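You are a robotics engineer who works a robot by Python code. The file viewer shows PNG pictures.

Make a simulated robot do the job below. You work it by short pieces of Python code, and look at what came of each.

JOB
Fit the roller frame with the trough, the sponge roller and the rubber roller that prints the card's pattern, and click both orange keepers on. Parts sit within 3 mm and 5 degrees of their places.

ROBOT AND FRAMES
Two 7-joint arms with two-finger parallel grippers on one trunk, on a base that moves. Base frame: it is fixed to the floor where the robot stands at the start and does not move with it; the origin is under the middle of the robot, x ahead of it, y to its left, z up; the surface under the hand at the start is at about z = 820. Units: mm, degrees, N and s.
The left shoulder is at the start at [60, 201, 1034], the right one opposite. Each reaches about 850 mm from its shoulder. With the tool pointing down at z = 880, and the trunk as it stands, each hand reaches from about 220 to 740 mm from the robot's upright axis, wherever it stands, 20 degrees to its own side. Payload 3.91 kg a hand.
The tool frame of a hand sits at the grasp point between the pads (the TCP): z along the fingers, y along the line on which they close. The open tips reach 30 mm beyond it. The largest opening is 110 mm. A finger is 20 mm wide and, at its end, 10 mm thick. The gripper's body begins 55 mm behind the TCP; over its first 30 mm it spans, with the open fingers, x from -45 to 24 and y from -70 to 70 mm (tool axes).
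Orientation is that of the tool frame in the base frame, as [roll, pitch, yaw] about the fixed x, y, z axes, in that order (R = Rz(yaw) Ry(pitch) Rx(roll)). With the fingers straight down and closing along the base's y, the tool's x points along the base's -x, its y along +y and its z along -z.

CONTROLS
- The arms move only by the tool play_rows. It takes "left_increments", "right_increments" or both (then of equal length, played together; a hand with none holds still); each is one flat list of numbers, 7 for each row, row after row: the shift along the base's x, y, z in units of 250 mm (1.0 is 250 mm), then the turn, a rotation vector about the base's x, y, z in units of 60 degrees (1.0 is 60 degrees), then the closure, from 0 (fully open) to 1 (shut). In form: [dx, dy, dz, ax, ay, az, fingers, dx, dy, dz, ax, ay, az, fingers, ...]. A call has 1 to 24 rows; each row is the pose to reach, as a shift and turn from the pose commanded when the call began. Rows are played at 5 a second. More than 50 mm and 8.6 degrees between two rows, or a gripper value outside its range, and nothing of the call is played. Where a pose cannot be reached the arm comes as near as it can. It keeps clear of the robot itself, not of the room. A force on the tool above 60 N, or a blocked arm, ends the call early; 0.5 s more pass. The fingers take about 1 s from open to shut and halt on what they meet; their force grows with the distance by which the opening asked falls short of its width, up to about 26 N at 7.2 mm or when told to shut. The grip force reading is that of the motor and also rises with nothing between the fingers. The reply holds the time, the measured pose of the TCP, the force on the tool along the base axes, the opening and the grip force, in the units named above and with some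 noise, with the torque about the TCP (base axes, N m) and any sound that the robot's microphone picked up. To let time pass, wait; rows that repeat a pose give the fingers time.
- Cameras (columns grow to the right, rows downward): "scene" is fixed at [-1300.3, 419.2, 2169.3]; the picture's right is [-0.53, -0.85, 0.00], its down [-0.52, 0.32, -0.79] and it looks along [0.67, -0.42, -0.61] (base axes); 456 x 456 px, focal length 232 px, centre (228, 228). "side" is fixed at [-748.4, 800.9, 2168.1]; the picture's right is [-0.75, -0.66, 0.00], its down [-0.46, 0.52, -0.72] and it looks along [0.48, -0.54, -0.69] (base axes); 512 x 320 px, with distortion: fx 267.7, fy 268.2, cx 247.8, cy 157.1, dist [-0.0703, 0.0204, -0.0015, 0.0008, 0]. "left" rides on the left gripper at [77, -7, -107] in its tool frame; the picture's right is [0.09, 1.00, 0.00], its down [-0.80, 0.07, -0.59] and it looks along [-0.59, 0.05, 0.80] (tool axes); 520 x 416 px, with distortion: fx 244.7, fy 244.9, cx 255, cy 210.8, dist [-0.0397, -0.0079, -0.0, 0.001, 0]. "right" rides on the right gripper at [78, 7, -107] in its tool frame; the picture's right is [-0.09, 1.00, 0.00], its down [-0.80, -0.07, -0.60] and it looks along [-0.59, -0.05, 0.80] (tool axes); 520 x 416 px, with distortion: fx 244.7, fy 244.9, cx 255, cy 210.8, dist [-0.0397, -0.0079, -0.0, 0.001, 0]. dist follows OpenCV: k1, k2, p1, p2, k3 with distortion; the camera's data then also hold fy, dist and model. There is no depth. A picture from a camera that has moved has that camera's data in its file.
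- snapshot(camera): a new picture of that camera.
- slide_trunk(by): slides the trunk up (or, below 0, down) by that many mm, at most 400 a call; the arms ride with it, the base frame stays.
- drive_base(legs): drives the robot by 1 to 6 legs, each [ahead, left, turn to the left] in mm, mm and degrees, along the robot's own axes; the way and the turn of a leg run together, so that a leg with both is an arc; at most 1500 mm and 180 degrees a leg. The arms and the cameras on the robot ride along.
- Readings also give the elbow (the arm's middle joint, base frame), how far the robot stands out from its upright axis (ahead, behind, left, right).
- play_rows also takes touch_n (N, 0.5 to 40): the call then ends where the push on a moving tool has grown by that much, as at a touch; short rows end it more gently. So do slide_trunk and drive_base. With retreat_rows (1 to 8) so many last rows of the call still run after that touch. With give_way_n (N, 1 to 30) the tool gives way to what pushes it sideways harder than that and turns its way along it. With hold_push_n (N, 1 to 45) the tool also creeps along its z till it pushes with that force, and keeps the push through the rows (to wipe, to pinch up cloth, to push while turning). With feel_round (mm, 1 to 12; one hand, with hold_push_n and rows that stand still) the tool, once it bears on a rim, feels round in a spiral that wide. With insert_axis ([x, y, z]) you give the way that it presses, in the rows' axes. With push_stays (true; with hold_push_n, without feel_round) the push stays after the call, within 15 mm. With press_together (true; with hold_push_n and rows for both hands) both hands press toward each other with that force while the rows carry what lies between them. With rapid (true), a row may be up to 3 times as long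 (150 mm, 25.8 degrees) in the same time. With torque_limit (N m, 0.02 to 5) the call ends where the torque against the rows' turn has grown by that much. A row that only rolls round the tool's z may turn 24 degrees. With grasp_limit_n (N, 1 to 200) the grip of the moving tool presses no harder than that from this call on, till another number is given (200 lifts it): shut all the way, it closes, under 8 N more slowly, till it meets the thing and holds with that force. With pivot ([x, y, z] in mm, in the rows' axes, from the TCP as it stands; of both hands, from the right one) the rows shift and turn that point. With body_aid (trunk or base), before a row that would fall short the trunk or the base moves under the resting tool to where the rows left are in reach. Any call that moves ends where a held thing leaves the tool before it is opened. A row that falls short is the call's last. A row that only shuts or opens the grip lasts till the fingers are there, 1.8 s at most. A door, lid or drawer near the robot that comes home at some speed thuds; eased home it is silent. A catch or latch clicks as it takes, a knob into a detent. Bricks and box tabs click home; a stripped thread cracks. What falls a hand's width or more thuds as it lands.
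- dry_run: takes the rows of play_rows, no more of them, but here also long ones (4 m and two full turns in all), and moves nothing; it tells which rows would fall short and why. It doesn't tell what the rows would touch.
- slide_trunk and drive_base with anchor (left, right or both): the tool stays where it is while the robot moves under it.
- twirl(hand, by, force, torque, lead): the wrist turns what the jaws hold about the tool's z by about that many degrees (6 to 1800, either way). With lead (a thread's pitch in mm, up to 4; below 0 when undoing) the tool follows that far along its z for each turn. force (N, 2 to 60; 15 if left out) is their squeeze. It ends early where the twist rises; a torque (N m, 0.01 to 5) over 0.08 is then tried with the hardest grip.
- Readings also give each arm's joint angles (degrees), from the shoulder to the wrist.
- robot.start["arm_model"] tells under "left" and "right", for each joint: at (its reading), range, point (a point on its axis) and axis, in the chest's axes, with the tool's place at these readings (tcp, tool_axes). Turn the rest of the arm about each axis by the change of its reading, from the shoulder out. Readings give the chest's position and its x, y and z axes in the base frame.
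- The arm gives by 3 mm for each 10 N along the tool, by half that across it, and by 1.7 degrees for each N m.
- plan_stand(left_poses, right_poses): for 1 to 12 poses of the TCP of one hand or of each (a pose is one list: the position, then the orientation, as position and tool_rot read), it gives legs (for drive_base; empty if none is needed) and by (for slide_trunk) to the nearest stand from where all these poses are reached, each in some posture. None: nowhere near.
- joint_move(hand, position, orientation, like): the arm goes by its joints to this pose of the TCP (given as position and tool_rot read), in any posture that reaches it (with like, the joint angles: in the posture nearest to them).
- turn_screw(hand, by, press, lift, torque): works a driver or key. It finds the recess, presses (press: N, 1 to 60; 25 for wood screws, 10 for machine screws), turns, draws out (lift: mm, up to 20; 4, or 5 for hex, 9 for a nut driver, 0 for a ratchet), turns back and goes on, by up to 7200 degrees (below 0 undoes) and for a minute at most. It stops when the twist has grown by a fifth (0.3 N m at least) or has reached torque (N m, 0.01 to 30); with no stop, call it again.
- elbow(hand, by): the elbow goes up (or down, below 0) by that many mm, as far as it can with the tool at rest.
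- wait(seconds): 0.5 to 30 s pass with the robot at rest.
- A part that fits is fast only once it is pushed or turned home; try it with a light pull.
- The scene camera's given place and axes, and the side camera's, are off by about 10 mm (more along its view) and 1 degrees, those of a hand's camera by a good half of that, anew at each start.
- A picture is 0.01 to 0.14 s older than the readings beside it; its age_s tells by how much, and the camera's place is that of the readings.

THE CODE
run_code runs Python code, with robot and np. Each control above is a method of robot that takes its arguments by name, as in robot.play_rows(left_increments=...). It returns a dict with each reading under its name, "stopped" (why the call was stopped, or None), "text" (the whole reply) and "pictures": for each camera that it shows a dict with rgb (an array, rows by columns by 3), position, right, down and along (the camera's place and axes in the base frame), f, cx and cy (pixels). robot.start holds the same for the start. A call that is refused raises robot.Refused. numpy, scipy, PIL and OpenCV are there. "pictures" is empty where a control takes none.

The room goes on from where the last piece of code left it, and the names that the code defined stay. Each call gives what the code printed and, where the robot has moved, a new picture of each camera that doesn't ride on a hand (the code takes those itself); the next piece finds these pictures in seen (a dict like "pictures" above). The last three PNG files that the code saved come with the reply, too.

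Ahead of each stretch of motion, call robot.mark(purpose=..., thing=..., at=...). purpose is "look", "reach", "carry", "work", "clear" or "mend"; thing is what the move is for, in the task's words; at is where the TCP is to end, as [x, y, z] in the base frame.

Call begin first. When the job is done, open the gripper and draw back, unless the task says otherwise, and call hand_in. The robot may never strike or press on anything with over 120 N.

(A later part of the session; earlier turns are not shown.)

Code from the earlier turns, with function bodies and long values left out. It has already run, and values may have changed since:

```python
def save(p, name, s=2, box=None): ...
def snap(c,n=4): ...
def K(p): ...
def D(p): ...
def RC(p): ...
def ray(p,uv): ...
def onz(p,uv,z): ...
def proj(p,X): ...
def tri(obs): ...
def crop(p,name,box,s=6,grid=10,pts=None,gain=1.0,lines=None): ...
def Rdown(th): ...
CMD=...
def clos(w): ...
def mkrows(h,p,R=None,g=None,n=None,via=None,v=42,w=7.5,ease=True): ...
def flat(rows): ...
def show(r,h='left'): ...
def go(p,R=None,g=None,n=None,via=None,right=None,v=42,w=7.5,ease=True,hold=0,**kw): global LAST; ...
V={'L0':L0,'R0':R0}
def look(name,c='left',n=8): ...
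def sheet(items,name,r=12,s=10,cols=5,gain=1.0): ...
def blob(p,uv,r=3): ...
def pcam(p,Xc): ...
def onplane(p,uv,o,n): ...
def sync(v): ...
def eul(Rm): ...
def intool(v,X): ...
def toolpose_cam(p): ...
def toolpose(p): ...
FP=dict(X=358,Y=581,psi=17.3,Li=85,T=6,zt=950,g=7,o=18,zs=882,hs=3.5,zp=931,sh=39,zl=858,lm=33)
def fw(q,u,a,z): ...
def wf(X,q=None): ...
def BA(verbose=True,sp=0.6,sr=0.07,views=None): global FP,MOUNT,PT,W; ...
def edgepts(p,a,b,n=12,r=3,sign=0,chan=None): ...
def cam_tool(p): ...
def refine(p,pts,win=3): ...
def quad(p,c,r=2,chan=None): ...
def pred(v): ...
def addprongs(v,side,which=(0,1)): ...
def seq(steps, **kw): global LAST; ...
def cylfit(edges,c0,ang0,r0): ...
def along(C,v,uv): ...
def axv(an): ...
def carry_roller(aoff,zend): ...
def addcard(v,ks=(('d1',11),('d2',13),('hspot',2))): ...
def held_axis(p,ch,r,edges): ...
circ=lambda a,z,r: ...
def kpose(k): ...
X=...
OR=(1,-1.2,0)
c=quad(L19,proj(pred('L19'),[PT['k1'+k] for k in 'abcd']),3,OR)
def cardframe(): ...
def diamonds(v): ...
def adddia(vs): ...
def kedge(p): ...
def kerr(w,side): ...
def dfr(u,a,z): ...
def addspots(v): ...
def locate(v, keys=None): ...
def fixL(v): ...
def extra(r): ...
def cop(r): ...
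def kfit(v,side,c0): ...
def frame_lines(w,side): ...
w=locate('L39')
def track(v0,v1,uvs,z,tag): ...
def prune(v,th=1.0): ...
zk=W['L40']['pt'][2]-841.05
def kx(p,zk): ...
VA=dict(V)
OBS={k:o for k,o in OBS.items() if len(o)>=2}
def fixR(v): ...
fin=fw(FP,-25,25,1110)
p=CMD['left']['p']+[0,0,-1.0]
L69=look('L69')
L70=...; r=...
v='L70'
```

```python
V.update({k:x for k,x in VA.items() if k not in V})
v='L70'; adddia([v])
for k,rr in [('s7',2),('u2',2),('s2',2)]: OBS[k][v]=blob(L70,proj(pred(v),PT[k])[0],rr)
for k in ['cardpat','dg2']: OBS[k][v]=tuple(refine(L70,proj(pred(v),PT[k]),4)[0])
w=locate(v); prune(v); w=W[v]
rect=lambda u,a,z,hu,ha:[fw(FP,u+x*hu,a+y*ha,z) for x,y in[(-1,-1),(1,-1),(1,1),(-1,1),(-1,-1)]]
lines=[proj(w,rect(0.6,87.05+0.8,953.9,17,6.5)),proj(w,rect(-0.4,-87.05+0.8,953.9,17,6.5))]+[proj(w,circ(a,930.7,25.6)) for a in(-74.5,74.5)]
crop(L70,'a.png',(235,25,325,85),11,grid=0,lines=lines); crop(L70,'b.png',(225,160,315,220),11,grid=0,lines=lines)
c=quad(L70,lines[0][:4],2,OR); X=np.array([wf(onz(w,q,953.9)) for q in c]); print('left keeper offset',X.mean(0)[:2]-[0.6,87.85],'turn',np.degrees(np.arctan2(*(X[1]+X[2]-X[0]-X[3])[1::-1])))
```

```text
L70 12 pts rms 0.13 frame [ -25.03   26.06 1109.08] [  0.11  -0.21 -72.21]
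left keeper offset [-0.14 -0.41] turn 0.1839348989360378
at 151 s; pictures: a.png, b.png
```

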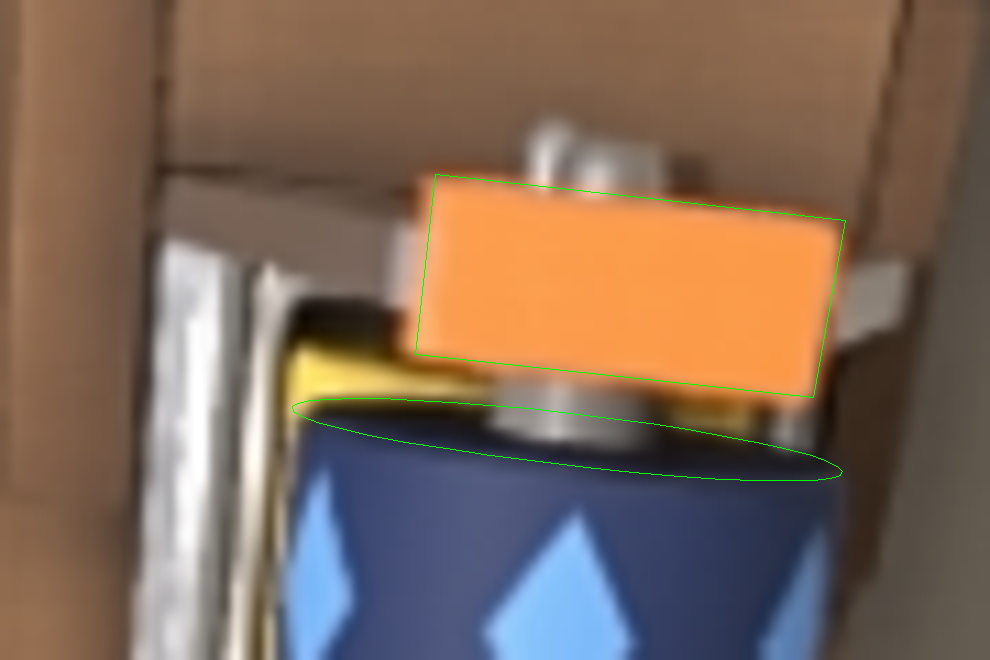

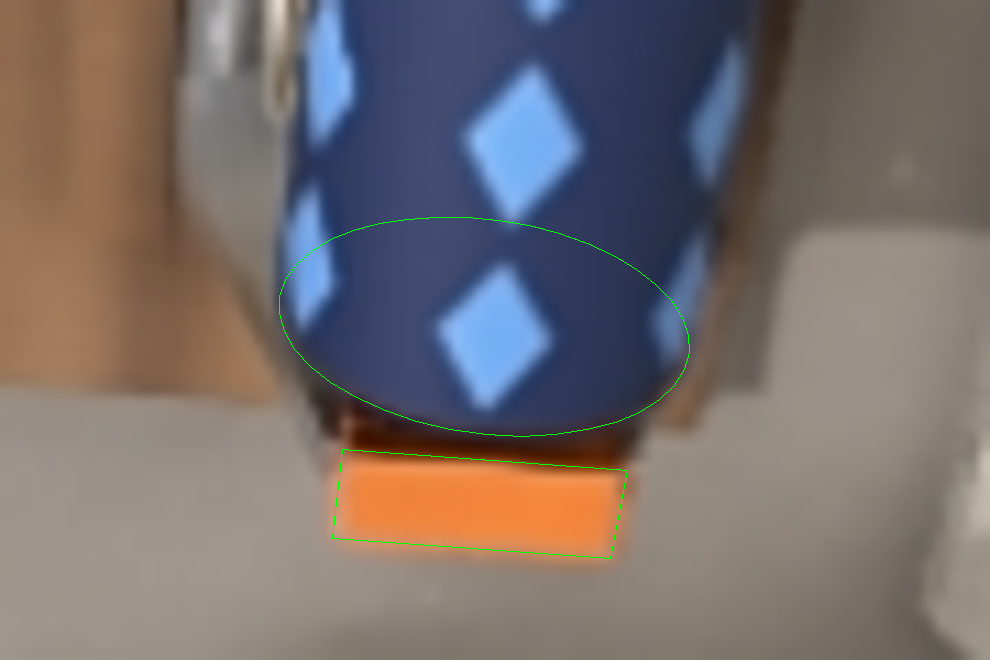

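Request:
hand_in()

```text
Handed in.
```

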